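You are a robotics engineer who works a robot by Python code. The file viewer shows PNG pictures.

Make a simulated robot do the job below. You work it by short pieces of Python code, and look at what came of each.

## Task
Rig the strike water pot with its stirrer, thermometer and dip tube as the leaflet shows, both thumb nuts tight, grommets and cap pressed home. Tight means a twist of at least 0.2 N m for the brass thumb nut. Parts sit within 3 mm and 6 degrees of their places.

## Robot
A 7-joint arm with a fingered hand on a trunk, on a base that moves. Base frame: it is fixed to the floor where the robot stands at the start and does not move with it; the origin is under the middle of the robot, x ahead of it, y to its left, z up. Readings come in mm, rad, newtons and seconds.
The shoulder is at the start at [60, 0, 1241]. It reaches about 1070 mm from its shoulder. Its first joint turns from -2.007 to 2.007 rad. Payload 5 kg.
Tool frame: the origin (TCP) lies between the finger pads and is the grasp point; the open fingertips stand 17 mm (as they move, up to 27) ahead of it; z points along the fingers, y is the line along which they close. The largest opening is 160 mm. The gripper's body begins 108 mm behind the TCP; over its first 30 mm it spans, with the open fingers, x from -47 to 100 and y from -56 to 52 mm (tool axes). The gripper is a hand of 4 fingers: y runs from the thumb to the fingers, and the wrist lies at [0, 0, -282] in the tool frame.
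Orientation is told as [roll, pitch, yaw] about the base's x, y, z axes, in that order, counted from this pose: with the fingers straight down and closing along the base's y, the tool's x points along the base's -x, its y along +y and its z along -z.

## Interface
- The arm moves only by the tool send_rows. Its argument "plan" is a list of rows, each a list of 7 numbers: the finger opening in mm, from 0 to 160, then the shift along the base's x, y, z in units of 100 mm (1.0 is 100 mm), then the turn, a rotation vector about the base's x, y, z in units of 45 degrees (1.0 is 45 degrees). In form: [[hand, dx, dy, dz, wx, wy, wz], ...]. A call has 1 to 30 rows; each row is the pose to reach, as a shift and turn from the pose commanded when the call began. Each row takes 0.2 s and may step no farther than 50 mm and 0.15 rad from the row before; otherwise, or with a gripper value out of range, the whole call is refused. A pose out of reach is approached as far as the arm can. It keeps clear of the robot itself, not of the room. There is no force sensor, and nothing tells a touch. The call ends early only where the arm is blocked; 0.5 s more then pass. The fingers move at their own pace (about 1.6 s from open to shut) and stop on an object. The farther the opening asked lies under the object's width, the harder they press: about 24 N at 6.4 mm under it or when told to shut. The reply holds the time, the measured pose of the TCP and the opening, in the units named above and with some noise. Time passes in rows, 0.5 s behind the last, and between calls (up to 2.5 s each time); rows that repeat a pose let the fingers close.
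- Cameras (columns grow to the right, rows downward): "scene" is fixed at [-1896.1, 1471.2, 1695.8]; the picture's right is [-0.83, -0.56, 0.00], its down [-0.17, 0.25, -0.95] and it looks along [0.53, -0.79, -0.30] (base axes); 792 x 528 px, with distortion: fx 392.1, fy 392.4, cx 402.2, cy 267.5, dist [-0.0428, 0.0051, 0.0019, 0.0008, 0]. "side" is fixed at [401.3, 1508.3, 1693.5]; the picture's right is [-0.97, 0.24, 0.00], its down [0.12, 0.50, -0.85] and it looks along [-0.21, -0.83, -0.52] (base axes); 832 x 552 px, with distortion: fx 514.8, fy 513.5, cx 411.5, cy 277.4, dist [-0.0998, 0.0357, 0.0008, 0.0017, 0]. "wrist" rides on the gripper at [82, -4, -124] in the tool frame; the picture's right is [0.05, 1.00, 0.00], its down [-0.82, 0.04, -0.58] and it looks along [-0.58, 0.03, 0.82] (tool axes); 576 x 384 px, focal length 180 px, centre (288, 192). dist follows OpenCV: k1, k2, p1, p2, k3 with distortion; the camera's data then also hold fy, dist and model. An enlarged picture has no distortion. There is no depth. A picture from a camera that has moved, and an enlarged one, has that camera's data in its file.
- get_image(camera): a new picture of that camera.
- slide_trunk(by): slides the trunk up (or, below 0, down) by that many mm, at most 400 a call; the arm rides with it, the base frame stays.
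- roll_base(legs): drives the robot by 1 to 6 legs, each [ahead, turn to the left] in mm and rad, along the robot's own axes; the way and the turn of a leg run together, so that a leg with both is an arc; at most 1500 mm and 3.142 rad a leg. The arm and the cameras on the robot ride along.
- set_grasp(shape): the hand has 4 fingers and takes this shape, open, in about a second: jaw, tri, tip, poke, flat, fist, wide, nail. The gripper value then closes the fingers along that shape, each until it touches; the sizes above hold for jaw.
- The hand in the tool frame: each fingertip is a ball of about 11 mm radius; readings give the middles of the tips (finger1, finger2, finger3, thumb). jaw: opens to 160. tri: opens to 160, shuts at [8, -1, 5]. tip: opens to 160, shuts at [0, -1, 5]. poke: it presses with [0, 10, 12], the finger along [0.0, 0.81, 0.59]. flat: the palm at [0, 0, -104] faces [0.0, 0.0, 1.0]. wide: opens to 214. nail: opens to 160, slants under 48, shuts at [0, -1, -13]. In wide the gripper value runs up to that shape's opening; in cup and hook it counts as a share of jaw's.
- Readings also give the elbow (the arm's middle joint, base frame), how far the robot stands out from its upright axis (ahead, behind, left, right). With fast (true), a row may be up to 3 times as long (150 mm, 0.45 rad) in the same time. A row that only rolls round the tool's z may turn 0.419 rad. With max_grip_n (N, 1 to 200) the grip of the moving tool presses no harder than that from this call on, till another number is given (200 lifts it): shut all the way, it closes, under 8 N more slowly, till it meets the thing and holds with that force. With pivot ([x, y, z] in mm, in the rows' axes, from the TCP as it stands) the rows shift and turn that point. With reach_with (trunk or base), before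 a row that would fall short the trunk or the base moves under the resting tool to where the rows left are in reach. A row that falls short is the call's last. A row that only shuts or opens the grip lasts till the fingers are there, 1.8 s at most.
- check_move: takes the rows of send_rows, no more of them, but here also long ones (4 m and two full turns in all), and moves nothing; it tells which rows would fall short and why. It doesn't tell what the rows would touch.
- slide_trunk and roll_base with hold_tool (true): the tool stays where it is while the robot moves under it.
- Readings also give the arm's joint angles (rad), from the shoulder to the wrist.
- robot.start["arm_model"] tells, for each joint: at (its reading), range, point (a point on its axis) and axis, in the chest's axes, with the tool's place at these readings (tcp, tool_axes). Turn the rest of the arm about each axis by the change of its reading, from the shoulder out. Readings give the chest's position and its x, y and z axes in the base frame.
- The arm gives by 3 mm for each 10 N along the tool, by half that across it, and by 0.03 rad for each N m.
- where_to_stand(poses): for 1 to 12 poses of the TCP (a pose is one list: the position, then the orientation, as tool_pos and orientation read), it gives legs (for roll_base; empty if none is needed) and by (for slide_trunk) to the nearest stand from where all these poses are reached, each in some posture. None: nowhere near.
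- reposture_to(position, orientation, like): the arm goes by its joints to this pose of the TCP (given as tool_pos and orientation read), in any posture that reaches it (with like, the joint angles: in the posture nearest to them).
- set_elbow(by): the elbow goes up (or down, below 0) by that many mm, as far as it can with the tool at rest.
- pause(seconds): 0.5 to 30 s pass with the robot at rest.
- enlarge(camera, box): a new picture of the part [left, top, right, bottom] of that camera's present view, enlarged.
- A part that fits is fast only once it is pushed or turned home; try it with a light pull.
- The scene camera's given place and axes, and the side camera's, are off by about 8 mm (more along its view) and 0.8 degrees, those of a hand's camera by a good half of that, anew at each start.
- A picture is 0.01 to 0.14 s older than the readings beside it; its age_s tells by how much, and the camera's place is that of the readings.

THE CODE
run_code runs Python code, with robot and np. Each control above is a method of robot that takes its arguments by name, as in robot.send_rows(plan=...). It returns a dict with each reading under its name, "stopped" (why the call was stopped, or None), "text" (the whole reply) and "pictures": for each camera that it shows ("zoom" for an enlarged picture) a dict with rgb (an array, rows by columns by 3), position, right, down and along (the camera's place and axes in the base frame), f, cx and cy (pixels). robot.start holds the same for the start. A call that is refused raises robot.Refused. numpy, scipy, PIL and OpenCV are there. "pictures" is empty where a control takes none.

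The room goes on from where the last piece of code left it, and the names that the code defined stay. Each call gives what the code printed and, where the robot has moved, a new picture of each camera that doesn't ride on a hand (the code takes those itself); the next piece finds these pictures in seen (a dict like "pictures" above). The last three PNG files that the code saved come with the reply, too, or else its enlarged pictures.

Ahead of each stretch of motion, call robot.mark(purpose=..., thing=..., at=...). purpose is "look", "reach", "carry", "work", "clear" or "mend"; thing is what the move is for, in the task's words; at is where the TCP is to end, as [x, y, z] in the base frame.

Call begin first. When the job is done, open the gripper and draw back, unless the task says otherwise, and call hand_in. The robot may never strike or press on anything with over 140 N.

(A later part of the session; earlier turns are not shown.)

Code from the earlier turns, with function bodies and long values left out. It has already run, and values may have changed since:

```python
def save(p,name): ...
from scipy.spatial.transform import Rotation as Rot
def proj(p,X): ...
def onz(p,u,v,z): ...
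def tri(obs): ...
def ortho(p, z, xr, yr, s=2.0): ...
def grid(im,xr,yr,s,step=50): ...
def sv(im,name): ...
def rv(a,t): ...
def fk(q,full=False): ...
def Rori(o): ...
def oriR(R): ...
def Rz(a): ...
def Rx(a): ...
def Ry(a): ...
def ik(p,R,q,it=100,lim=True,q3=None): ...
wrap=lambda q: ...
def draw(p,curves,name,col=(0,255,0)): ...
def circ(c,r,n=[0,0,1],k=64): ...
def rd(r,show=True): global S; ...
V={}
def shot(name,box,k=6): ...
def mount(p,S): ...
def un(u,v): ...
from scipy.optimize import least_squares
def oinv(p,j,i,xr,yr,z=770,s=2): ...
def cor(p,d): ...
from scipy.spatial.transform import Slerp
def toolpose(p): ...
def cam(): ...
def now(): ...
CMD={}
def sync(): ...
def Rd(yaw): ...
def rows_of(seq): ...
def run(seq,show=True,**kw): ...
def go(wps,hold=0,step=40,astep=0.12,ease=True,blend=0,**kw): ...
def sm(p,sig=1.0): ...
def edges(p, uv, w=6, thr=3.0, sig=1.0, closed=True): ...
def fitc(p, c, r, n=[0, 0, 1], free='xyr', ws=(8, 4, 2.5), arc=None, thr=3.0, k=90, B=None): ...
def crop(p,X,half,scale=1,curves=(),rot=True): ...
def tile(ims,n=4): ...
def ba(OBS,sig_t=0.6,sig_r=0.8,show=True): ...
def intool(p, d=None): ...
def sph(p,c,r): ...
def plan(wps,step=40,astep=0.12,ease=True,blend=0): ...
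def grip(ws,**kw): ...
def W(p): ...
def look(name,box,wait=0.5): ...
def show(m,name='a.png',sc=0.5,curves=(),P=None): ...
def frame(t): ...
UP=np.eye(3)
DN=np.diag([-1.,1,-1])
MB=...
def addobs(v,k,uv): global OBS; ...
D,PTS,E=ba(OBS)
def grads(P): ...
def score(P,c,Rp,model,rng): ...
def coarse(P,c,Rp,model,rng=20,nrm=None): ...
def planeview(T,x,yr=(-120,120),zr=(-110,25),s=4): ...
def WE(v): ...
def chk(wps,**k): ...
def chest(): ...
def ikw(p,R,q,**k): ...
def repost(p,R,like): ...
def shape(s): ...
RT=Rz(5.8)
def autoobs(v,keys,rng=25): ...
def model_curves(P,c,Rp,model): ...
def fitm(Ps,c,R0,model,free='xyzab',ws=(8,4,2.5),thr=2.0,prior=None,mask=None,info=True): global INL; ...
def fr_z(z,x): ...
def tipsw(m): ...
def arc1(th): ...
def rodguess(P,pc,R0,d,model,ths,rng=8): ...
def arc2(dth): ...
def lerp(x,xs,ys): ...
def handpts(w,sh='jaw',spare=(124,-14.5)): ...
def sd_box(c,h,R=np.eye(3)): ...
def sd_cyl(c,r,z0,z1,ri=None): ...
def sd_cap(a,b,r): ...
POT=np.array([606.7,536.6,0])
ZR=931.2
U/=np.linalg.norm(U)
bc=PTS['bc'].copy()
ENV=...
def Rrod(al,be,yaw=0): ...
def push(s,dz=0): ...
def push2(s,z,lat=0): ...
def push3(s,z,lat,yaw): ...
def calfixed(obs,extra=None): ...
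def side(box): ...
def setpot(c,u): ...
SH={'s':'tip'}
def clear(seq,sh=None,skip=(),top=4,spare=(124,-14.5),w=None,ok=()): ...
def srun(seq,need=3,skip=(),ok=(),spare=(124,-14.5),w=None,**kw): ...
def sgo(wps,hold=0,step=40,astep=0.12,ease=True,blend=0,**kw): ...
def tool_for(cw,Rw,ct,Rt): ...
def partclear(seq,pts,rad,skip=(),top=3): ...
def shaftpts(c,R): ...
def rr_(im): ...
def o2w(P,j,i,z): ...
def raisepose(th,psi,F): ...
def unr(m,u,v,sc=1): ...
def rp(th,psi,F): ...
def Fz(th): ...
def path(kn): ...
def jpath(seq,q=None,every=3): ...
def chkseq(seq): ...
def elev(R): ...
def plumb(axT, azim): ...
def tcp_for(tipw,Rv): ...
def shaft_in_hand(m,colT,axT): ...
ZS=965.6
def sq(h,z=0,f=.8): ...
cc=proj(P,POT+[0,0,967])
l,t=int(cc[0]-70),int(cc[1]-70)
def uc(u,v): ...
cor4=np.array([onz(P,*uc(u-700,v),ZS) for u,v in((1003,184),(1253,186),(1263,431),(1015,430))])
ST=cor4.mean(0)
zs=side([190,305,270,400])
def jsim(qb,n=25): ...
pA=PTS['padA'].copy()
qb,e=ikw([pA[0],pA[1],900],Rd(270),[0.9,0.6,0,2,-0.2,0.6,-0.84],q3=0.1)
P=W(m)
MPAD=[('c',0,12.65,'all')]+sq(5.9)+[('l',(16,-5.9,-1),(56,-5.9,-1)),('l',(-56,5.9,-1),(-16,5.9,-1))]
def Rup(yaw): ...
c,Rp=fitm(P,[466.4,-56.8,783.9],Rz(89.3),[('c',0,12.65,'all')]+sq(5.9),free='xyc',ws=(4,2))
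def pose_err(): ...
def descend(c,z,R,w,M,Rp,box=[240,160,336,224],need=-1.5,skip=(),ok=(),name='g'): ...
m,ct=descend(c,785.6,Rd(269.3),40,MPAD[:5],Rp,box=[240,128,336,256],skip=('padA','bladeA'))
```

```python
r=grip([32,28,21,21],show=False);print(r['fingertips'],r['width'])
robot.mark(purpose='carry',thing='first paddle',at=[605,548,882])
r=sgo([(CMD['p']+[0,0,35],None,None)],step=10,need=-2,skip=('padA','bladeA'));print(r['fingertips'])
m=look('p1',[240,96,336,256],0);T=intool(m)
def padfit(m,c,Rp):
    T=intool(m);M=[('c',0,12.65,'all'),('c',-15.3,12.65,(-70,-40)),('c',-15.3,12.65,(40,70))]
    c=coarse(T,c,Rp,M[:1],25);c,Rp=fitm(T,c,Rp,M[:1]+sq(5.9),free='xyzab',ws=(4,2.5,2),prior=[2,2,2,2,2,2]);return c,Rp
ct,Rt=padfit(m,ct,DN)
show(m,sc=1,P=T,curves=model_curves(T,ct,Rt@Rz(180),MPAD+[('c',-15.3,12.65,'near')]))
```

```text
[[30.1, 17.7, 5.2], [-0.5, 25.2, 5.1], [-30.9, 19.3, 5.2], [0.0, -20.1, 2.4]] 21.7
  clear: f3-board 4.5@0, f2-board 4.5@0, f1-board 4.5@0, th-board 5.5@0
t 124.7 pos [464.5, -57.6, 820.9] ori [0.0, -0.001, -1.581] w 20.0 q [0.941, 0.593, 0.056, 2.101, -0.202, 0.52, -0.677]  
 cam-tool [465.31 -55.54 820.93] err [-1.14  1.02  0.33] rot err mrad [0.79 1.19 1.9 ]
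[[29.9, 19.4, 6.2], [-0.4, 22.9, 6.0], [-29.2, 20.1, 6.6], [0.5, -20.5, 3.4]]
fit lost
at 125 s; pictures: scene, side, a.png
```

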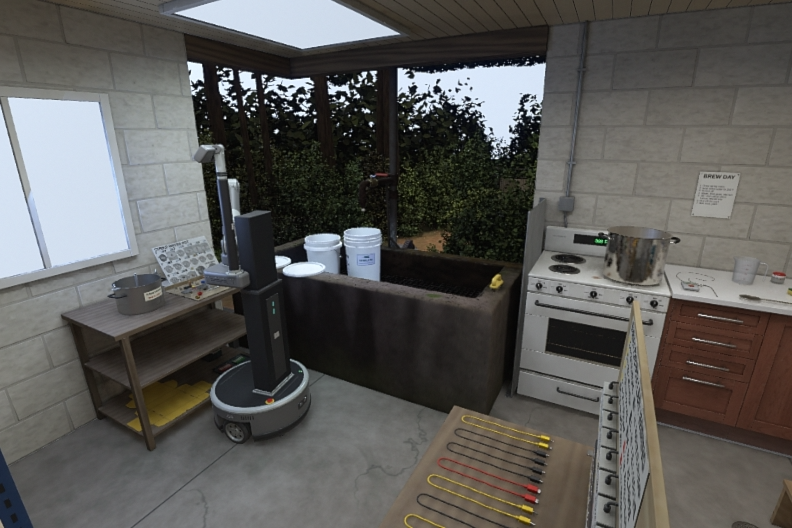

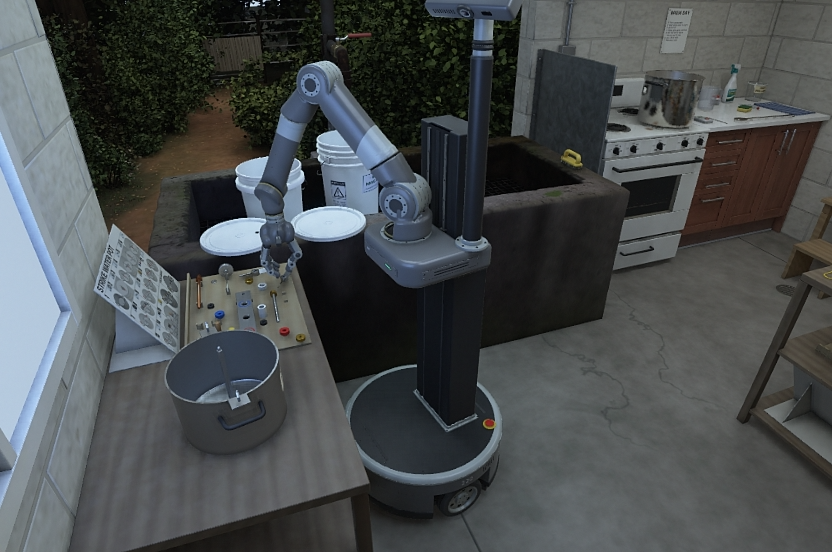

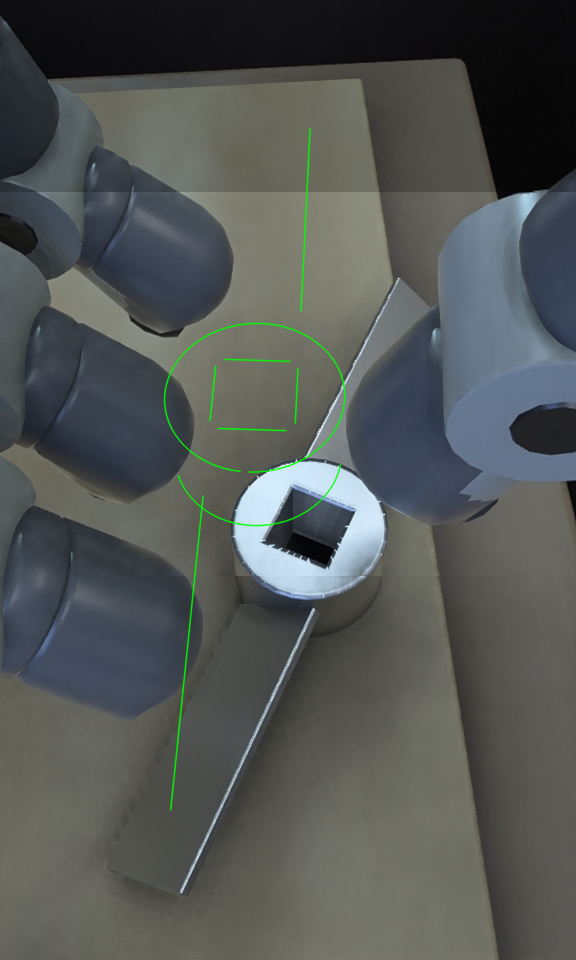

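```python
robot.mark(purpose='mend',thing='first paddle (grip anew)',at=[465,-57,785])
r=shape('tip');SH['s']='tip'
m=look('p2',[224,64,352,256]);P=W(m)
c=coarse(P,[463,-57,783.9],UP,MPAD[:1],50);c,_=fitm(P,c,UP,MPAD[:1],free='xy',ws=(4,2))
def padyaw(P,c,R0,rng=(-90,90)):
    sc=[(score(P,c,R0@Rz(a),MPAD[5:],1)[0],a) for a in np.arange(rng[0],rng[1],0.5)];s,a=max(sc)
    _,Rp=fitm(P,c,R0@Rz(a),MPAD[5:],free='c' if abs(R0[2,2])>.9 else '',ws=(3,2),info=False);print('  blades',a,round(s,2));return Rp
Rp=padyaw(P,c,Rz(90));ya=np.degrees(np.arctan2(Rp[1,0],Rp[0,0]));print(c,ya)
show(m,sc=0.6,P=P,curves=model_curves(P,c,Rp,MPAD))
```

```text
t 125.6 pos [464.6, -57.7, 820.9] ori [0.0, -0.001, -1.581] w 159.9 q [0.941, 0.593, 0.056, 2.101, -0.202, 0.518, -0.677]  
[[31.0, 114.8, -7.9], [-0.4, 89.2, 7.3], [-30.3, 115.0, -6.9], [-0.3, -88.2, 6.5]]
  fit [461.23 -57.03 783.9 ] axis [0.0, 0.0, 1.0]   inl 0.44 rms 0.30
fit lost
  blades -27.0 0.76
[461.23 -57.03 783.9 ] 63.0
at 126 s; pictures: scene, side, a.png
```

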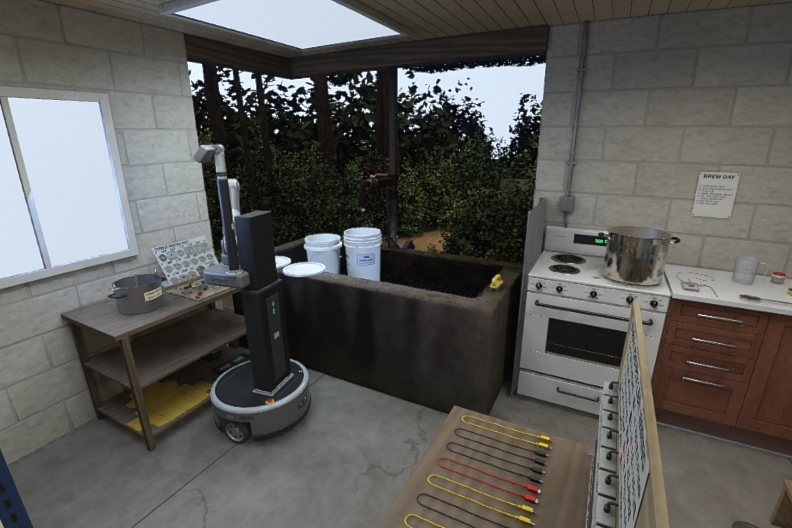

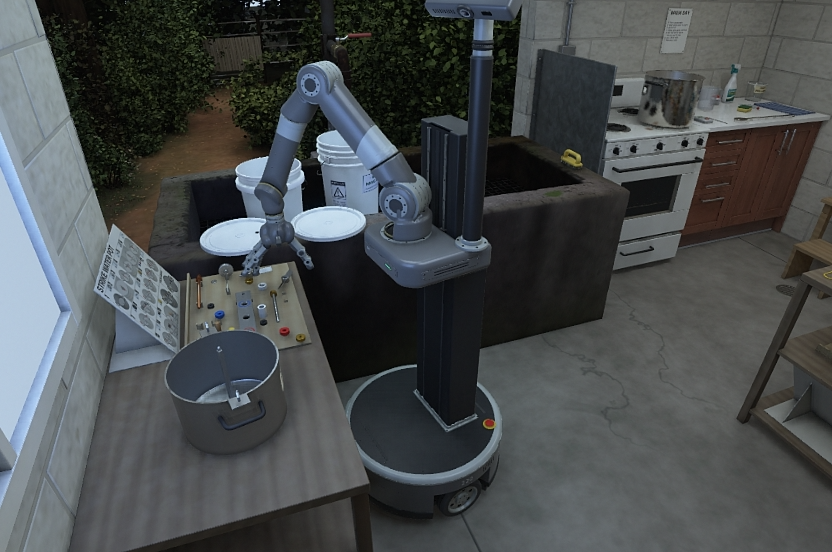

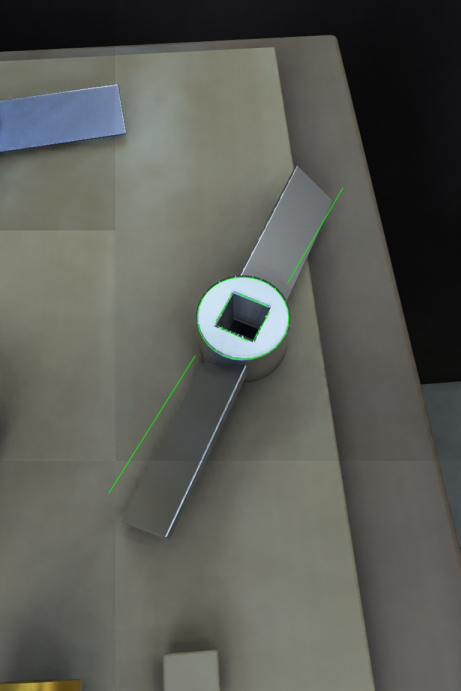

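```python
MPAD=[('c',0,12.65,'all')]+sq(5.9)+[('l',(16,5.9,-1),(56,5.9,-1)),('l',(-56,-5.9,-1),(-16,-5.9,-1))]
Rp=padyaw(P,c,Rz(90));ya=np.degrees(np.arctan2(Rp[1,0],Rp[0,0]));print(ya)
Rg=Rd(ya+180+29)
r=sgo([([c[0],c[1],815],Rg,38)],hold=4,need=2,step=10,astep=0.04,show=False)
r=sgo([([c[0],c[1],785.2],Rg,38)],step=8,need=-1.5,skip=('padA','bladeA'))
m=look('g',[240,128,336,256],0);p,Rt=toolpose(m);T=intool(m)
ct=coarse(T,(c-p)@Rt,Rt.T@Rp,MPAD[:1],22);ct,_=fitm(T,ct,Rt.T@Rp,MPAD[:1],free='xy',ws=(4,2));print(S['fingertips'])
show(m,sc=0.7,P=T,curves=model_curves(T,ct,Rt.T@Rp,MPAD))
```

```text
blades -22.0 3.46
68.02435937957587
  clear: f2-padA 16.1@4, f2-bladeA 21.5@4, th-padA 24.5@4, f2-board 29.4@4
  clear: f2-board -0.4@5, th-board 4.4@5, f2-table 5.6@5, f3-nutF 6.4@5
t 129.9 pos [461.3, -57.9, 786.0] ori [0.002, -0.001, -1.447] w 37.6 q [0.962, 0.674, 0.073, 2.096, -0.232, 0.433, -0.747]  
 cam-tool [460.88 -56.7  785.49] err [-0.35  0.33  0.29] rot err mrad [-0.52 -3.19 -0.85]
  fit [-0.16 -0.32  1.59] axis [-0.001, 0.003, -1.0]   inl 0.29 rms 0.46
[[30.7, 121.8, -10.8], [-0.1, 28.4, 5.4], [-30.1, 123.8, -15.2], [0.3, -31.9, 3.9]]
at 130 s; pictures: scene, side, a.png
```

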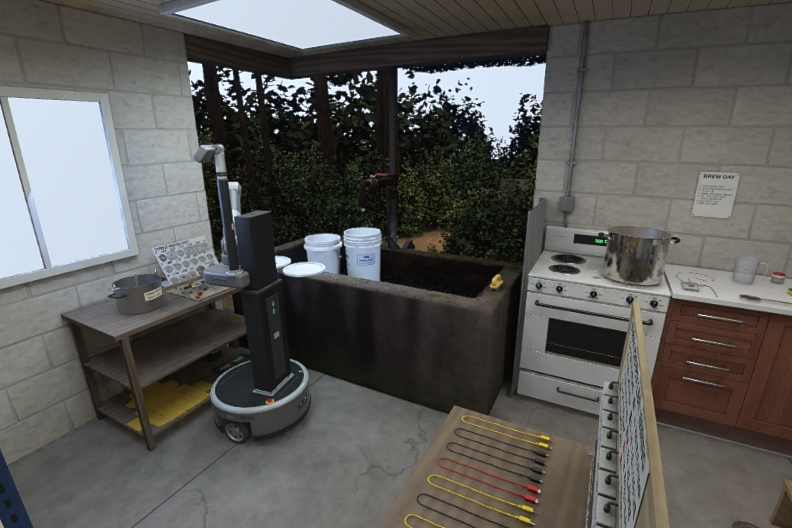

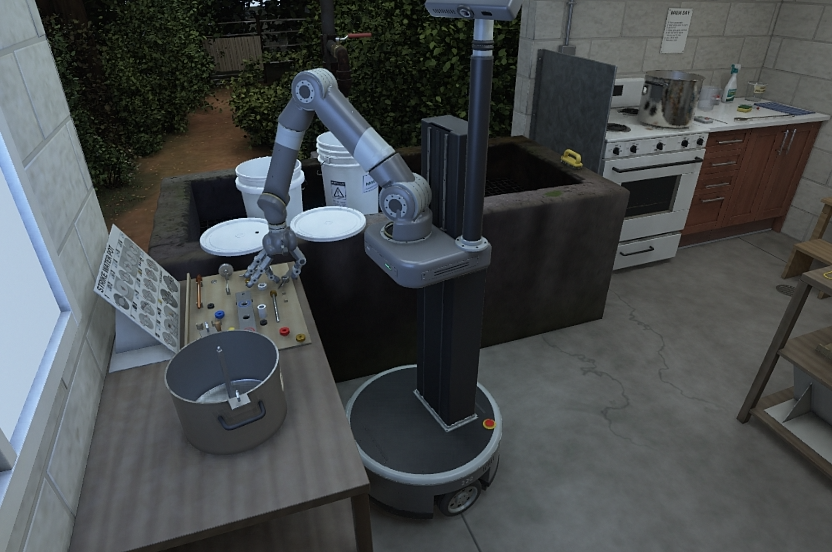

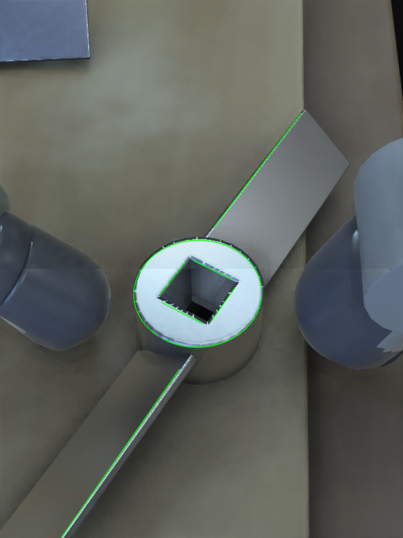

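```python
r=grip([31,27,21],show=False);print(r['fingertips'],r['width'])
mA=look('g1',[240,128,336,256],0)
r=run([(CMD['p']+[0,0,h],CMD['R'],21) for h in(2,6,12)]);print(r['fingertips'],r['width'])
m=look('g2',[240,128,336,256],0)
sv(np.hstack([rr_(mA['rgb']),rr_(m['rgb'])]),'a.png')
```

```text
[[29.8, 106.8, -1.7], [0.0, 19.1, 5.7], [-30.4, 111.9, -4.3], [-0.3, -22.6, 2.9]] 23.9
t 133.3 pos [461.8, -57.6, 797.0] ori [0.0, 0.0, -1.446] w 23.0 q [0.963, 0.646, 0.077, 2.105, -0.234, 0.456, -0.754]  
 cam-tool [460.77 -56.29 795.13] err [-0.46  0.73 -2.07] rot err mrad [ 1.11 -1.27 -0.48]
[[29.5, 94.9, 4.0], [0.0, 19.1, 5.7], [-30.1, 99.9, 3.0], [-0.2, -23.0, 3.4]] 23.0
at 133 s; pictures: scene, side, a.png
```

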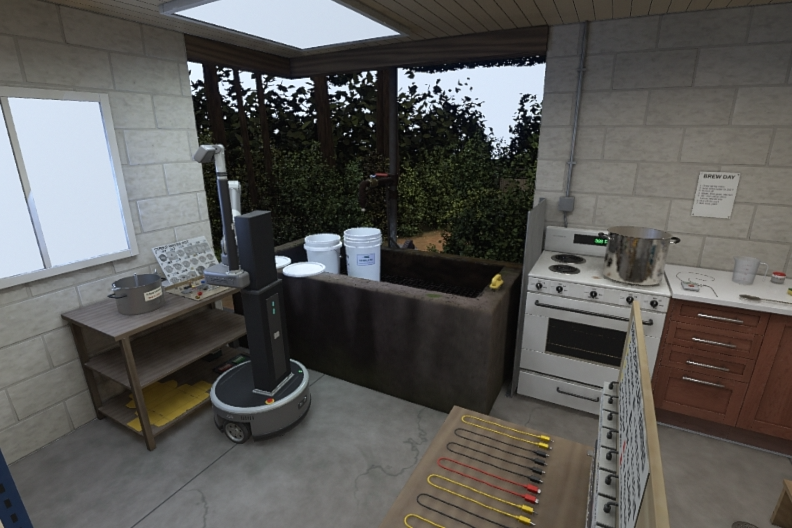

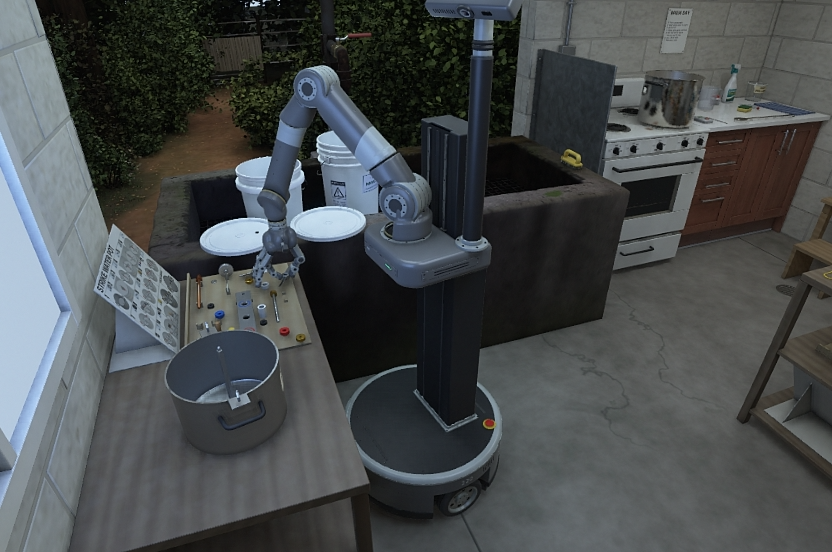

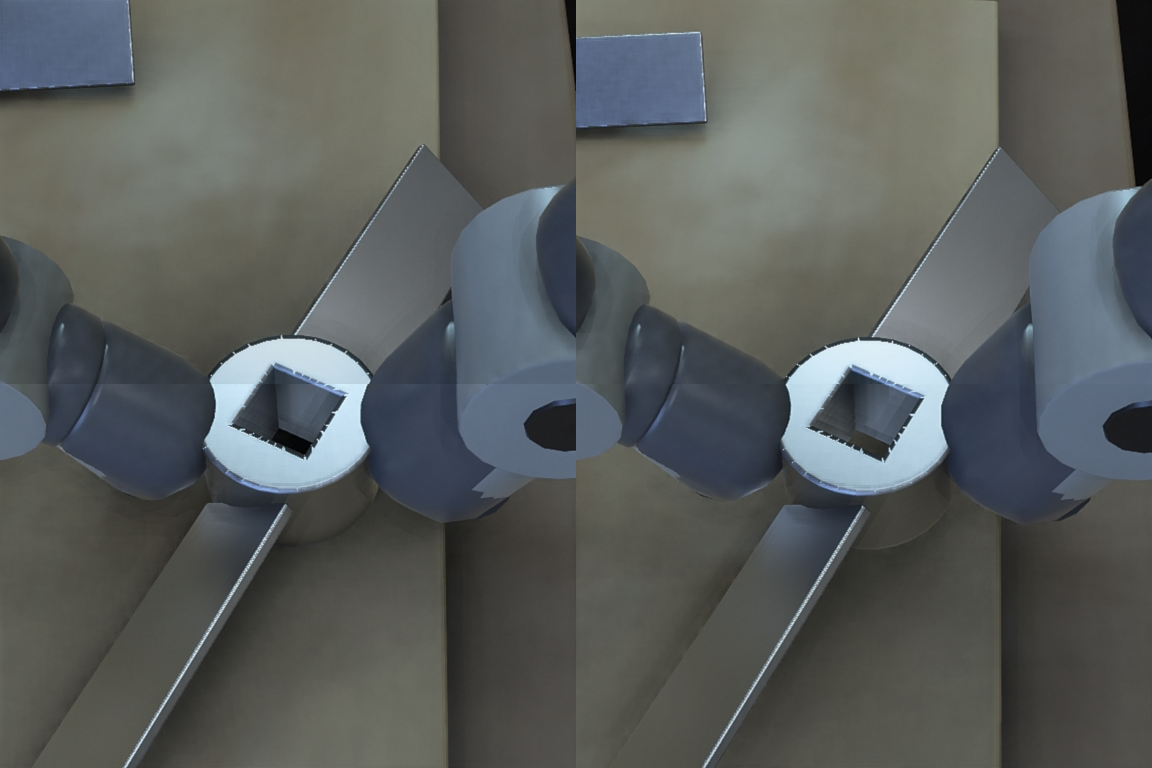

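```python
MPAD2=[('c',0,12.65,(-50,50)),('c',0,12.65,(130,230))]+sq(5.9)+[('l',(16,5.9,-1),(56,5.9,-1)),('l',(-56,-5.9,-1),(-16,-5.9,-1)),('l',(-58.6,-5.4,-1.5),(-58.6,1,-8)),('l',(20,-7.6,-14.4),(45,-7.6,-14.4)),('c',-15.3,12.65,(10,60))]
def padfit(m,c,Rp):
    T=intool(m);c=coarse(T,c,Rp,MPAD[:5],20);Rp=padyaw(T,c,Rp,(-8,8))
    return fitm(T,c,Rp,MPAD2,free='xyzabc',ws=(4,2.5,2),prior=[1,1,.5,1,1,1])
p,Rt=toolpose(V['g']);R0=Rt.T@Rp
if R0[0,0]<0: R0=R0@Rz(180)
print('flat:');padfit(V['g'],ct,R0)
cP,RPd=padfit(m,ct,R0)
def place_pose(cw,azim,cP,RPd):
    return tool_for(np.array(cw,float),Rz(azim),cP,RPd)
robot.mark(purpose='carry',thing='first paddle',at=[605,548,938])
p1,R1=place_pose([ST[0],ST[1],975.6+48+15.3],124.2,cP,RPd);print(p1,oriR(R1))
if not np.cos(oriR(R1)[2]-np.radians(333))>0.9: p1,R1=place_pose([ST[0],ST[1],975.6+48+15.3],304.2,cP,RPd);print(p1,oriR(R1))
AZP=124.2 if np.allclose(place_pose([0,0,0],124.2,cP,RPd)[1],R1) else 304.2
wp=[(CMD['p']+[0,5,70],None,None),(np.array([540,250,1030.]),Slerp([0,1],Rot.from_matrix([CMD['R'],R1]))(0.6).as_matrix(),None),(p1+[0,-40,8],R1,None),(p1,R1,None)]
r=sgo(wp,blend=45,spare=(95,4),need=0.5,skip=('padA','bladeA','gwh','nutF','board','table'));print(r['fingertips'])
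m=look('p3',[224,96,352,256]);cP,RPd=padfit(m,cP,RPd);P=W(m);p,R=toolpose(m)
show(m,sc=0.9,P=P,curves=model_curves(P,p+R@cP,R@RPd,MPAD2)+model_curves(P,ST,Rz(34.2),sq(5)))
```

```text
flat:
  blades 0.0 3.18
  fit [ 1.   -0.49 -0.32] axis [-0.013, 0.004, -1.0] xaxis [0.876, 0.482, -0.009] inl 0.50 rms 0.36
  blades 3.5 3.11
  fit [ 1.86 -1.49 -1.97] axis [-0.011, -0.008, -1.0] xaxis [0.902, 0.431, -0.014] inl 0.56 rms 0.28
[ 606.98  549.   1036.94] [-0.01 -0.01 -0.53]
  clear: 
t 137.8 pos [608.4, 548.8, 1036.7] ori [-0.008, -0.015, -0.527] w 22.5 q [0.01, 0.625, 0.499, 1.414, -0.724, 1.401, -0.635]  
 cam-tool [ 608.65  550.57 1036.99] err [1.67 1.57 0.05] rot err mrad [-0.73 -1.92  2.33]
[[29.5, 94.9, 4.0], [0.0, 19.1, 5.7], [-30.0, 94.5, 4.0], [-0.2, -24.0, 3.9]]
  blades 0.0 3.22
  fit [ 0.87 -1.74 -0.18] axis [-0.016, -0.025, -1.0] xaxis [0.902, 0.432, -0.025] inl 0.57 rms 0.25
at 138 s; pictures: scene, side, a.png
```

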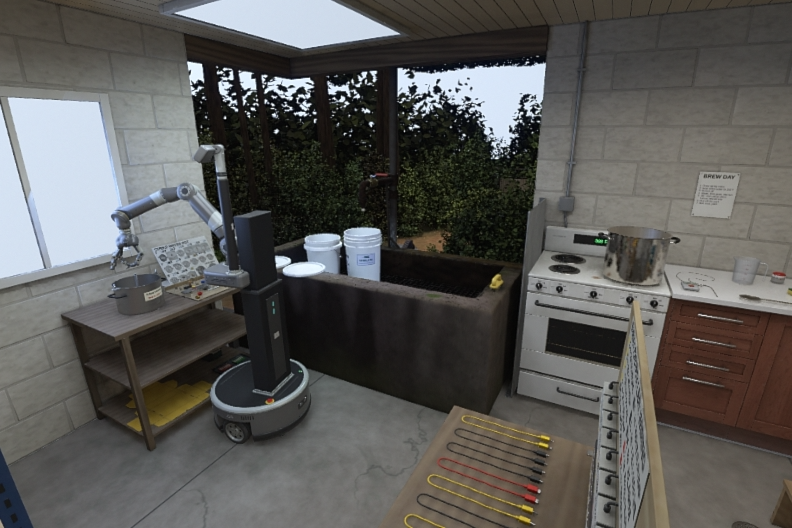

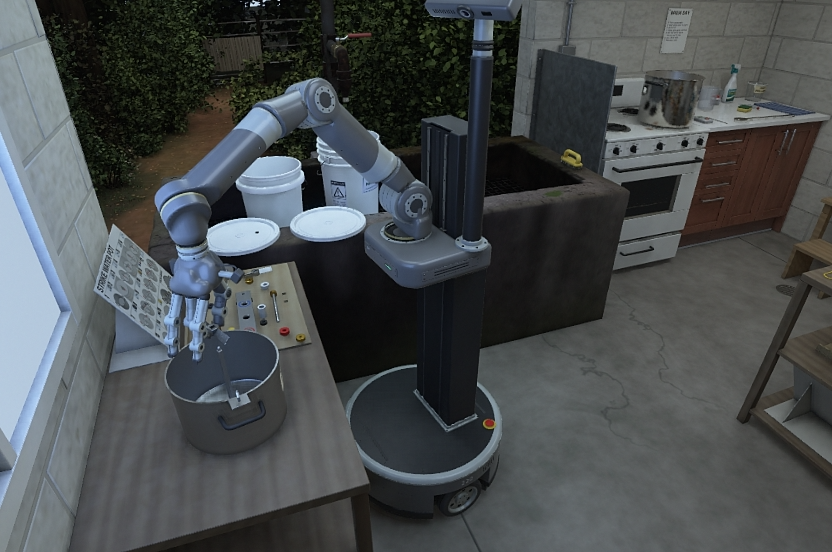

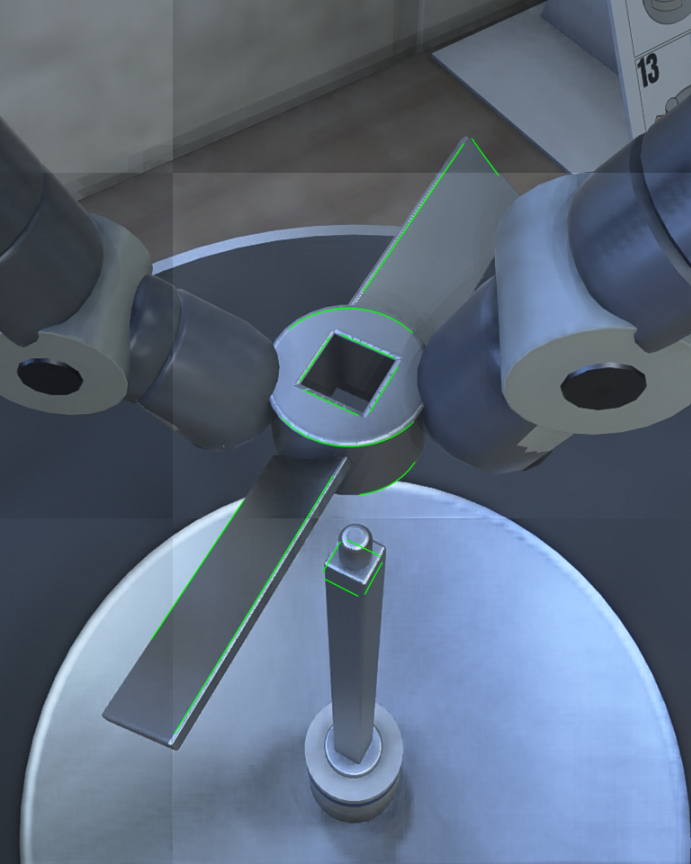

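```python
MR=[('c',0,123.7,'all'),('c',0,127.7,'all')]
def fingermask(P,e):
    # drop edge points that lie on the hand
    p,R=toolpose(P['raw']) if 'raw' in P else (None,None)
    return np.ones(len(e),bool)
def rimfit(m,c=None,free='xyz'):
    P=W(m);c=POT+[0,0,ZR] if c is None else c;best=None
    c=coarse(P,c,UP,MR,22)
    x=np.array(c,float)
    for w in(6,3,2):
        Es=[]
        for r_ in(123.7,127.7):
            C=circ([0,0,0],r_,k=720)[:-1];X=x+C;vis=(X-P['position'])@P['along']>30
            e,nn,ok=edges(P,proj(P,X),w,8);ok&=vis;Es.append((C[ok],e[ok],nn[ok]))
        s=least_squares(lambda v:np.concatenate([((proj(P,v+C)-e)*nn).sum(1) for C,e,nn in Es]),x,loss='cauchy',f_scale=0.6);x=s.x
    g=np.abs(s.fun)<1;J=s.jac[g];sd=np.sqrt(np.diag(np.linalg.inv(J.T@J)))*0.5*3
    print('  rim',x,'n',g.sum(),'sd',sd);return x
m=shot('p3',[32,0,544,256]);P=W(m);rim=rimfit(m)
rim36=rimfit(V['m36'])
c=coarse(P,ST+[0,0,rim[2]-ZR],Rz(34.2),sq(4.8),20);c,Rq=fitm(P,c,Rz(34.2),[sq(5)[i] for i in range(4)],free='xyc',ws=(3,2))
T=intool(m);cP2=onz(dict(T,position=T['position']),*proj(T,cP),1.0);print('hub in tool',cP2)
sv(crop(P,c,80,5,model_curves(P,c,Rq,sq(5)+[('c',10,2.4,'all')])),'a.png')
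```

```text
rim [606.14 546.7  931.13] n 493 sd [0.02 0.03 0.05]
  rim [606.51 548.08 930.55] n 360 sd [0.04 0.04 0.05]
  fit [606.73 545.84 965.53] axis [0.0, 0.0, 1.0] xaxis [0.804, 0.595, 0.0] inl 0.33 rms 0.25
hub in tool [ 0.09 -1.69  1.  ]
at 138 s; pictures: a.png
```

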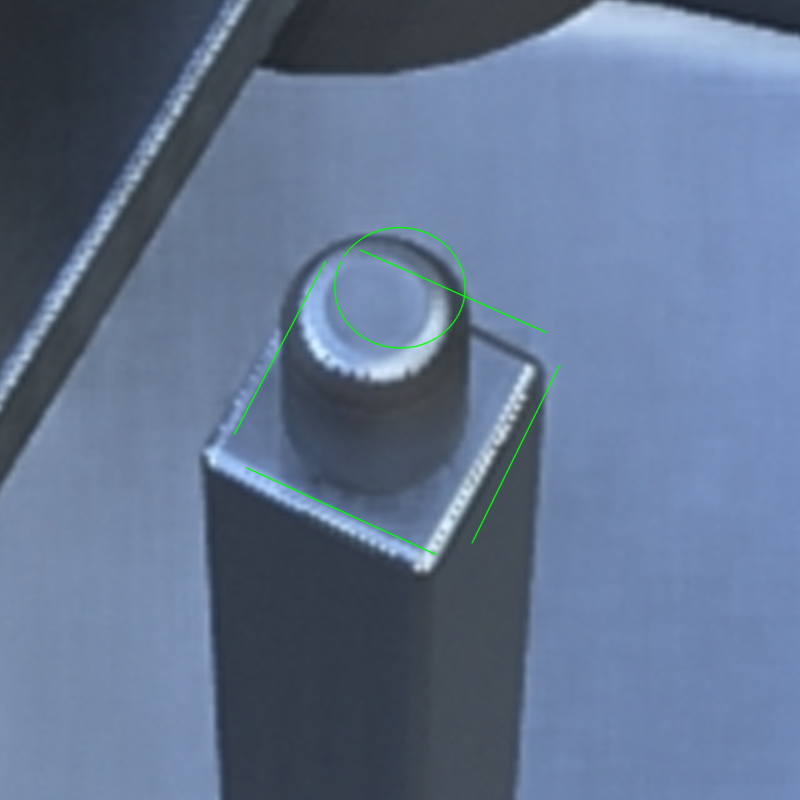

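```python
def uncrop(P,X,half,scale,u,v):
    cu,cv=proj(P,X);l=int(cu-half);t=int(cv-half);return np.array([l+2*half-(u+.5)/scale,t+2*half-(v+.5)/scale])
def shifted(P,d): q=dict(P);q['position']=P['position']+d;return q
RIM0=np.array([606.3,547.3,931.0])
Pa=shifted(W(V['m36']),RIM0-rim36);Pb=shifted(P,RIM0-rim)
ua=proj(W(V['m36']),ST);L_,B_,R_=[uncrop(P,c,80,5,*q) for q in((201,456),(424,577),(546,366))]
X,e=tri([(Pa,*ua),(Pb,*((L_+R_)/2))]);print(X,e)
cs4=[onz(Pb,*q,X[2]) for q in(L_,B_,R_)];print([np.degrees(np.arctan2(*(cs4[i+1]-cs4[i])[1::-1]))%90 for i in(0,1)],[np.linalg.norm(cs4[i+1]-cs4[i]) for i in(0,1)])
STr=X-RIM0;setpot(RIM0,U)
cP=cP2
def hubbot(m): p,R=toolpose(m);return p+R@(cP-15.3*RPd[:,2])
tg=rim+STr
p1,R1=place_pose(tg+[0,0,13+15.3],AZP,cP,RPd);print(tg,hubbot(m),p1-CMD['p'])
p1=p1-0.5*np.r_[(toolpose(m)[0]-CMD['p'])[:2],0]
r=sgo([(p1,R1,None)],step=14,spare=(95,4),skip=('shaft',))
m=look('p4',[32,0,544,320]);rim=rimfit(m,rim);p,R=toolpose(m);print('hub bottom - shaft top',hubbot(m)-(rim+STr),'azim',np.degrees(np.arctan2((R@RPd)[1,0],(R@RPd)[0,0])))
zs=side([195,310,255,370]);save(zs,'a.png')
```

```text
[605.48 548.33 969.09] [np.float64(0.043554764271738475), np.float64(0.043554764271732375)]
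[np.float64(32.52963087824108), np.float64(32.95501966228362)] [np.float64(9.530779735156248), np.float64(9.55811179388036)]
pot [606.3 547.3   0. ] azimuth -72.70522181746995
[605.31 547.73 969.22] [ 606.44  548.76 1020.47] [ -0.74   0.17 -38.45]
  clear: 
t 139.8 pos [604.9, 549.4, 997.8] ori [-0.023, -0.018, -0.528] w 21.8 q [0.017, 0.668, 0.515, 1.457, -0.744, 1.325, -0.567]  
 cam-tool [604.6  548.83 997.66] err [-1.51  0.13 -0.82] rot err mrad [ 3.54 -3.59 -0.28]
  rim [606.23 545.73 930.89] n 570 sd [0.02 0.02 0.04]
hub bottom - shaft top [-1.74  1.13 12.42] azim 124.19965208666953
at 140 s; pictures: scene, side, a.png
```

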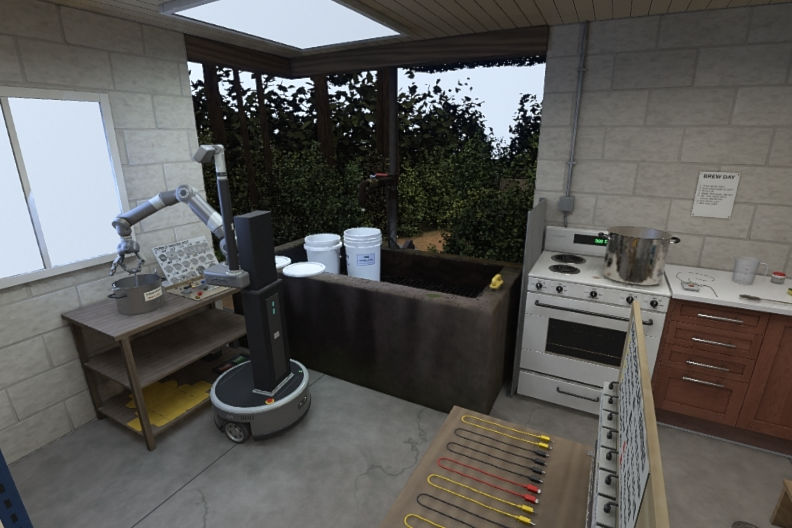

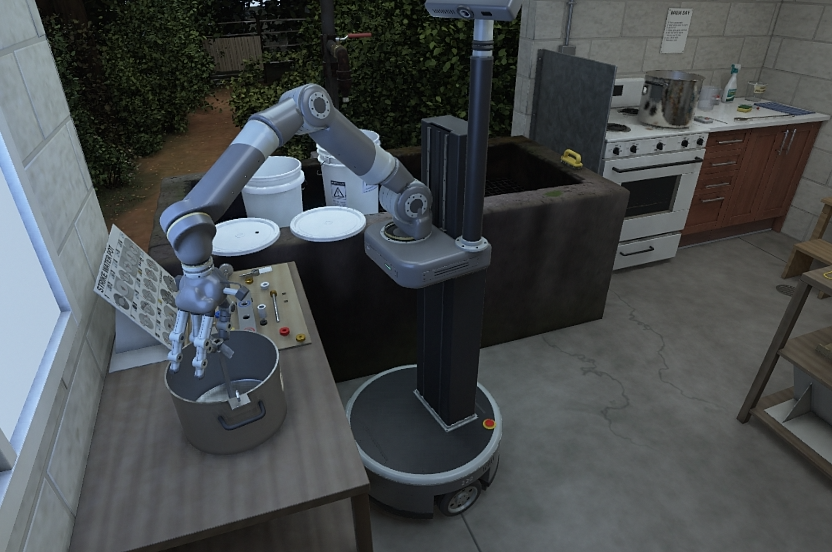

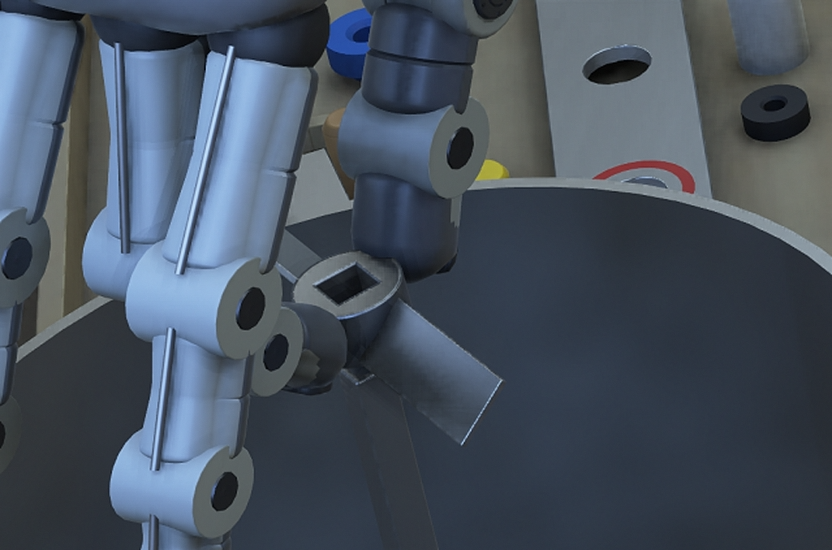

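```python
def offs(m):
    global rim
    rim=rimfit(m,rim);d=hubbot(m)-(rim+STr);print('  hub bottom - shaft top',d);return d
AZP-=0.8
d=hubbot(m)-(rim+STr);R1=Rz(-0.8)@CMD['R'];p1=CMD['p']-np.r_[d[:2],0]
r=run([(p1-[0,0,1.5],R1,21),(p1-[0,0,5],R1,21),(p1-[0,0,9],R1,21)])
m=look('p5',[32,0,544,320],0);d=offs(m)
p1=CMD['p']-np.r_[d[:2]*0.8,0]
if np.linalg.norm(d[:2])<1.6:
    r=run([(p1-[0,0,h],R1,21) for h in(1,2.5,4,5.5,7.5)])
    m=look('p6',[32,0,544,320],0);d=offs(m);c2,R2=padfit(m,cP,RPd);print(S['fingertips'])
sv(np.hstack([crop(intool(V['p5']),[0,0,20],230,1.3),crop(intool(m),[0,0,20],230,1.3)]),'a.png')
```

```text
t 141.4 pos [607.9, 548.6, 989.1] ori [-0.025, -0.014, -0.54] w 21.9 q [0.016, 0.684, 0.506, 1.454, -0.744, 1.316, -0.553]  
 cam-tool [607.4  548.24 988.58] err [-0.45  0.68 -0.9 ] rot err mrad [-1.96  0.63 -0.3 ]
  rim [607.04 546.34 930.69] n 486 sd [0.02 0.02 0.03]
  hub bottom - shaft top [ 0.22 -0.59  3.55]
t 142.9 pos [607.7, 548.7, 982.9] ori [-0.025, -0.014, -0.54] w 22.2 q [0.014, 0.693, 0.504, 1.461, -0.742, 1.299, -0.543]  
 cam-tool [606.74 548.16 981.22] err [-0.94  0.13 -0.76] rot err mrad [-0.69 -0.68 -0.81]
  rim [606.76 546.15 930.62] n 445 sd [0.02 0.02 0.03]
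  hub bottom - shaft top [-0.14 -0.46 -3.75]
  blades 1.0 3.38
  fit [ 1.04 -1.76  0.38] axis [-0.024, -0.031, -0.999] xaxis [0.909, 0.415, -0.034] inl 0.64 rms 0.28
[[30.6, 111.3, -5.6], [0.2, 20.1, 6.9], [-29.7, 110.8, -5.1], [-0.2, -24.0, 3.9]]
at 143 s; pictures: scene, side, a.png
```

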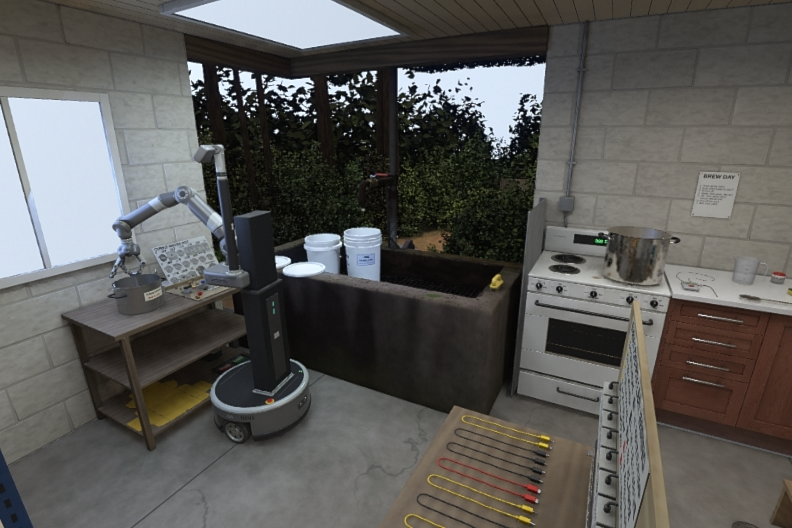

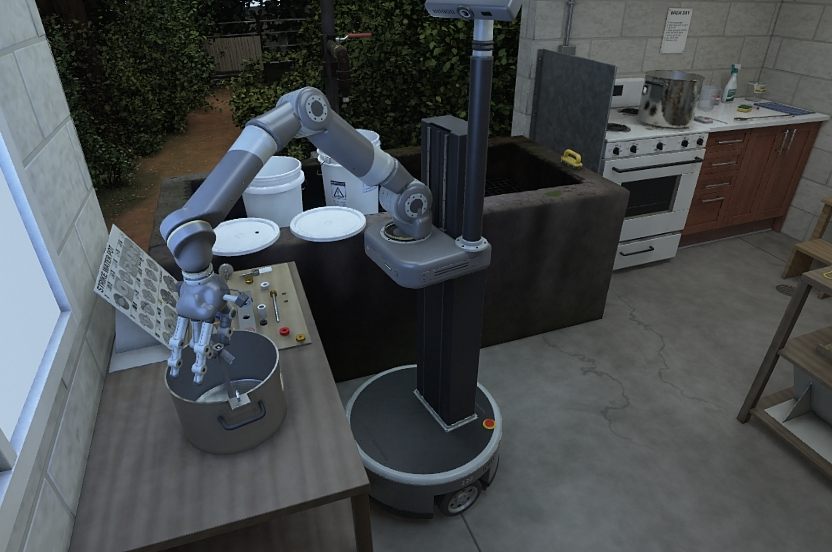

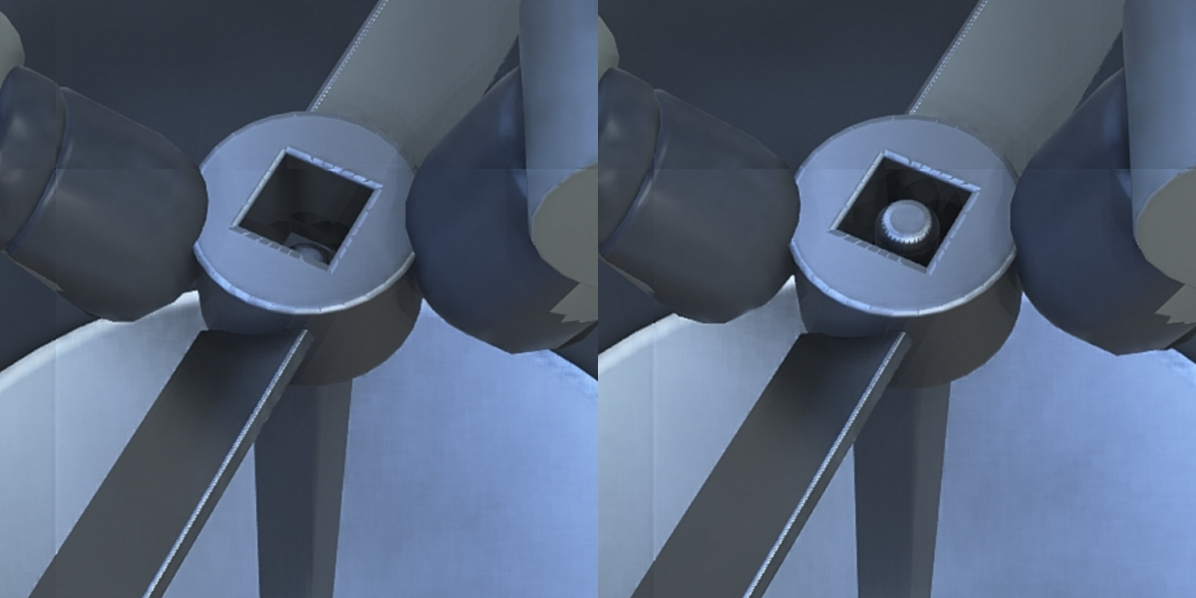

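```python
hub=CMD['p']+CMD['R']@cP
def about(hub,R,dz): return np.r_[hub[:2],hub[2]+dz]-R@cP
R0_=CMD['R'];dyaw=107.3-AZP
seq=[(about(hub,Rz(dyaw*t)@R0_,-h),Rz(dyaw*t)@R0_,21) for h,t in((3,0),(7,0),(12,0),(18,.15),(24,.4),(30,.65),(36,.88),(40,1),(42,1))]
clear(seq,spare=(112,-5),skip=('shaft',))
r=srun(seq,need=2,skip=('shaft',));print(r['fingertips'])
m=look('p7',[224,96,352,256],0)
robot.mark(purpose='clear',thing='first paddle',at=[606,548,1020])
r=grip([26,34],show=False)
r=sgo([(CMD['p']+[0,0,75],None,None)],step=22,need=2)
m=look('p8',[160,32,416,256]);P=W(m)
sv(np.hstack([crop(intool(V['p7']),[0,0,20],350,1),crop(P,POT+[0,0,880],350,1)]),'a.png')
```

```text
clear: f1-pot 1.3@8, f3-pot 1.9@8, f2-pot 71.1@8, th-pot 71.4@8
  clear: f1-pot 8.8@8, f3-pot 9.7@8, f2-pot 71.1@8, th-pot 71.4@8
t 145.2 pos [607.1, 548.2, 939.4] ori [-0.02, -0.017, -0.822] w 21.9 q [-0.024, 0.735, 0.438, 1.489, -0.693, 1.196, -0.237]  
 cam-tool [606.78 548.06 938.73] err [-1.26  0.34 -1.25] rot err mrad [ 1.59 -4.96  0.97]
[[30.6, 112.7, -4.9], [-0.3, 20.8, 5.6], [-30.0, 112.0, -5.0], [-0.2, -24.0, 3.9]]
  clear: f2-shaft 9.7@0, th-shaft 10.2@0, f1-pot 18.5@0, f3-pot 19.4@0
t 148.1 pos [606.0, 547.5, 1017.7] ori [-0.019, -0.017, -0.822] w 34.6 q [-0.023, 0.641, 0.445, 1.429, -0.693, 1.367, -0.339]  
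 cam-tool [ 605.89  548.92 1015.55] err [-2.14  1.21  0.57] rot err mrad [ 0.77 -6.21 -1.34]
at 149 s; pictures: scene, side, a.png
```

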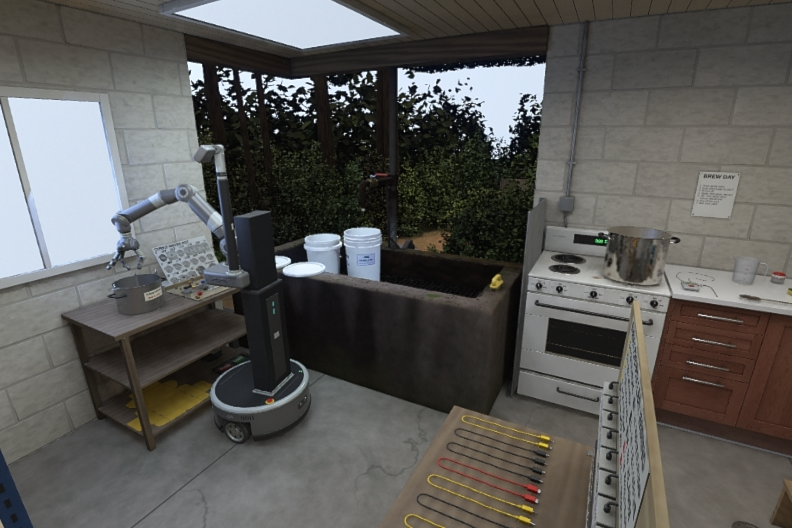

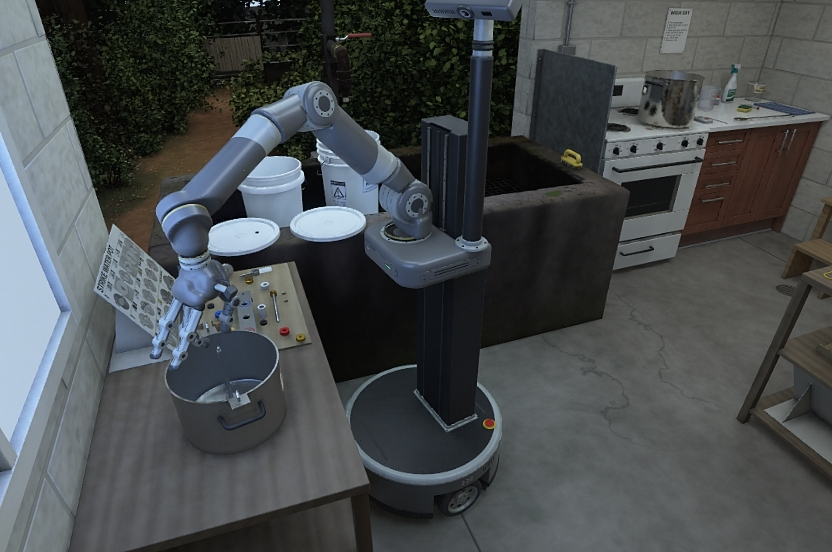

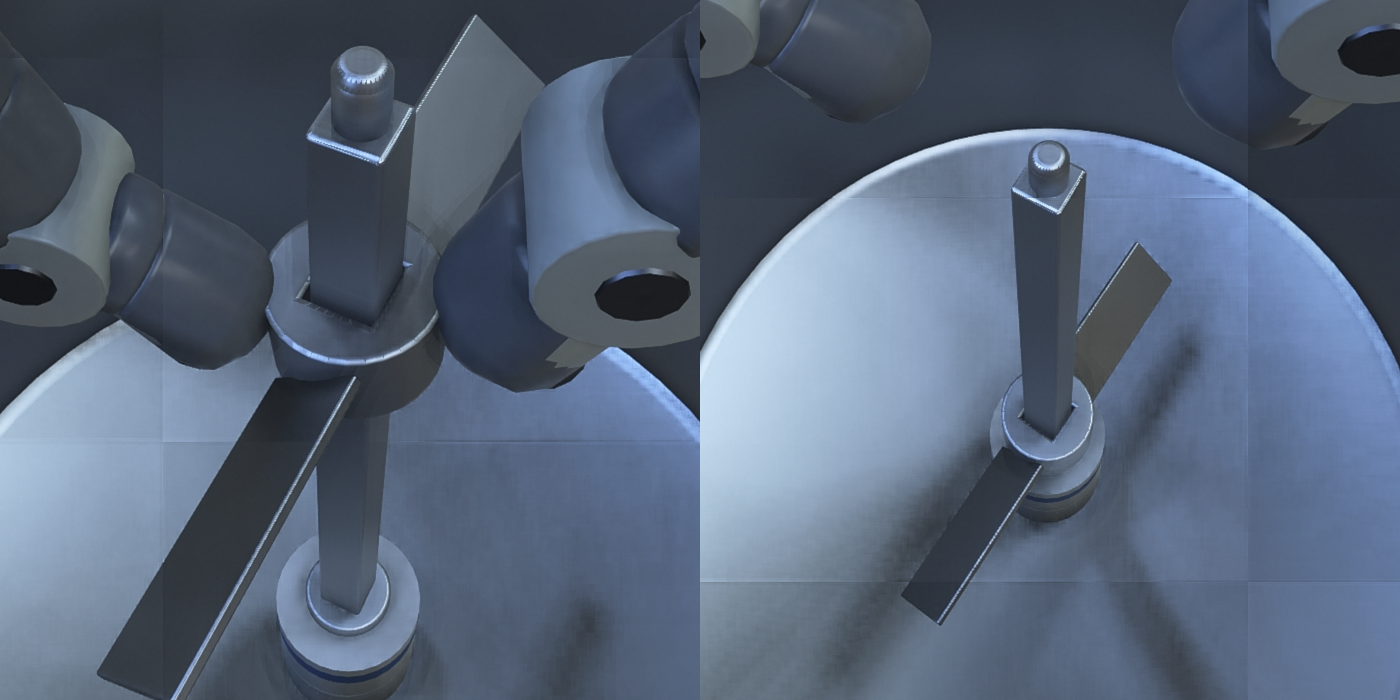

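```python
def azim(Rm): return np.degrees(np.arctan2(Rm[1,0],Rm[0,0]))
c=coarse(P,POT+[0,0,825],UP,MPAD[:1],25);Rp=padyaw(P,c,Rz(107),(-15,15))
c,Rp=fitm(P,c,Rp,MPAD2[:2]+MPAD2[6:10]+[('l',(58.6,5.4,-1.5),(58.6,-7,-14))],free='xyzc',ws=(4,2.5));print(azim(Rp))
for k in('padA','bladeA'): ENV.pop(k,None)
def slerp(Ra,Rb,t): return Slerp([0,1],Rot.from_matrix([Ra,Rb]))(t).as_matrix()
CURL=(94.5,4.2)
def fetch(c,zT,yaw,w,via=(),skip=(),need=-1.5,R=None,hover=24):
    R=Rd(yaw) if R is None else R
    wp=[(np.array(v,float),slerp(CMD['R'],R,(i+1)/(len(via)+1)),w) for i,v in enumerate(via)]
    wp+=[([c[0],c[1],zT+75],R,w),([c[0],c[1],zT+hover],R,w),([c[0],c[1],zT],R,w)]
    st=[40]*(len(via)+1)+[24,8]
    seq=plan(wp,step=st,blend=30)
    print(' spare curled:',end='');clear(seq[-1:],spare=CURL,skip=skip)
    return srun(seq,need=need,skip=skip)
def centre(M,c,Rp=UP,box=[240,160,336,224],free='xy',rng=25):
    m=look('g',box,0);p,Rt=toolpose(m);T=intool(m)
    ct=coarse(T,(np.array(c)-p)@Rt,Rt.T@Rp,M,rng);ct,_=fitm(T,ct,Rt.T@Rp,M,free=free,ws=(4,2));print('  tips',S['fingertips'])
    return m,ct
MSP=[('c',0,12,'all'),('c',0,9.2,'all')]
robot.mark(purpose='reach',thing='spacer',at=[538,138,803])
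r=fetch(PTS['spacer'],802.5,272,38,via=[[575,380,1015]],skip=('spacer',),need=1)
m,ct=centre(MSP[:1],PTS['spacer'],box=[240,128,336,256])
print(fitc(intool(m),ct,9.2,free='r',ws=(8,3)))
show(m,sc=0.7,P=intool(m),curves=[circ(ct,12)])
```

```text
blades -6.5 3.11
  fit [607.26 546.67 823.25] axis [0.0, 0.0, 1.0] xaxis [-0.19, 0.982, 0.0] inl 0.66 rms 0.35
100.9405905864749
 spare curled:  clear: f2-bar 1.1@0, th-well 6.4@0, f3-bar 11.6@0, f1-bar 14.9@0
  clear: f2-bar 1.1@17, th-well 6.4@17, f2-board 16.9@17, th-board 17.9@17
t 152.5 pos [538.3, 139.4, 801.6] ori [-0.004, 0.002, -1.53] w 38.8 q [0.56, 0.637, 0.154, 2.107, -0.347, 0.483, -0.117]  
 cam-tool [539.19 140.21 801.42] err [ 0.45  1.37 -1.08] rot err mrad [0.73 3.08 5.3 ]
  fit [ 0.26 -1.12 -3.12] axis [0.001, -0.003, -1.0]   inl 0.81 rms 0.21
  tips [[30.2, 122.0, -13.4], [0.6, 29.0, 6.5], [-30.2, 123.9, -15.2], [-0.4, -30.8, 4.0]]
(array([ 0.26, -1.12, -3.12,  8.54]), np.float64(0.7888888888888889), np.float64(0.11941271888508058))
at 152 s; pictures: scene, side, a.png
```

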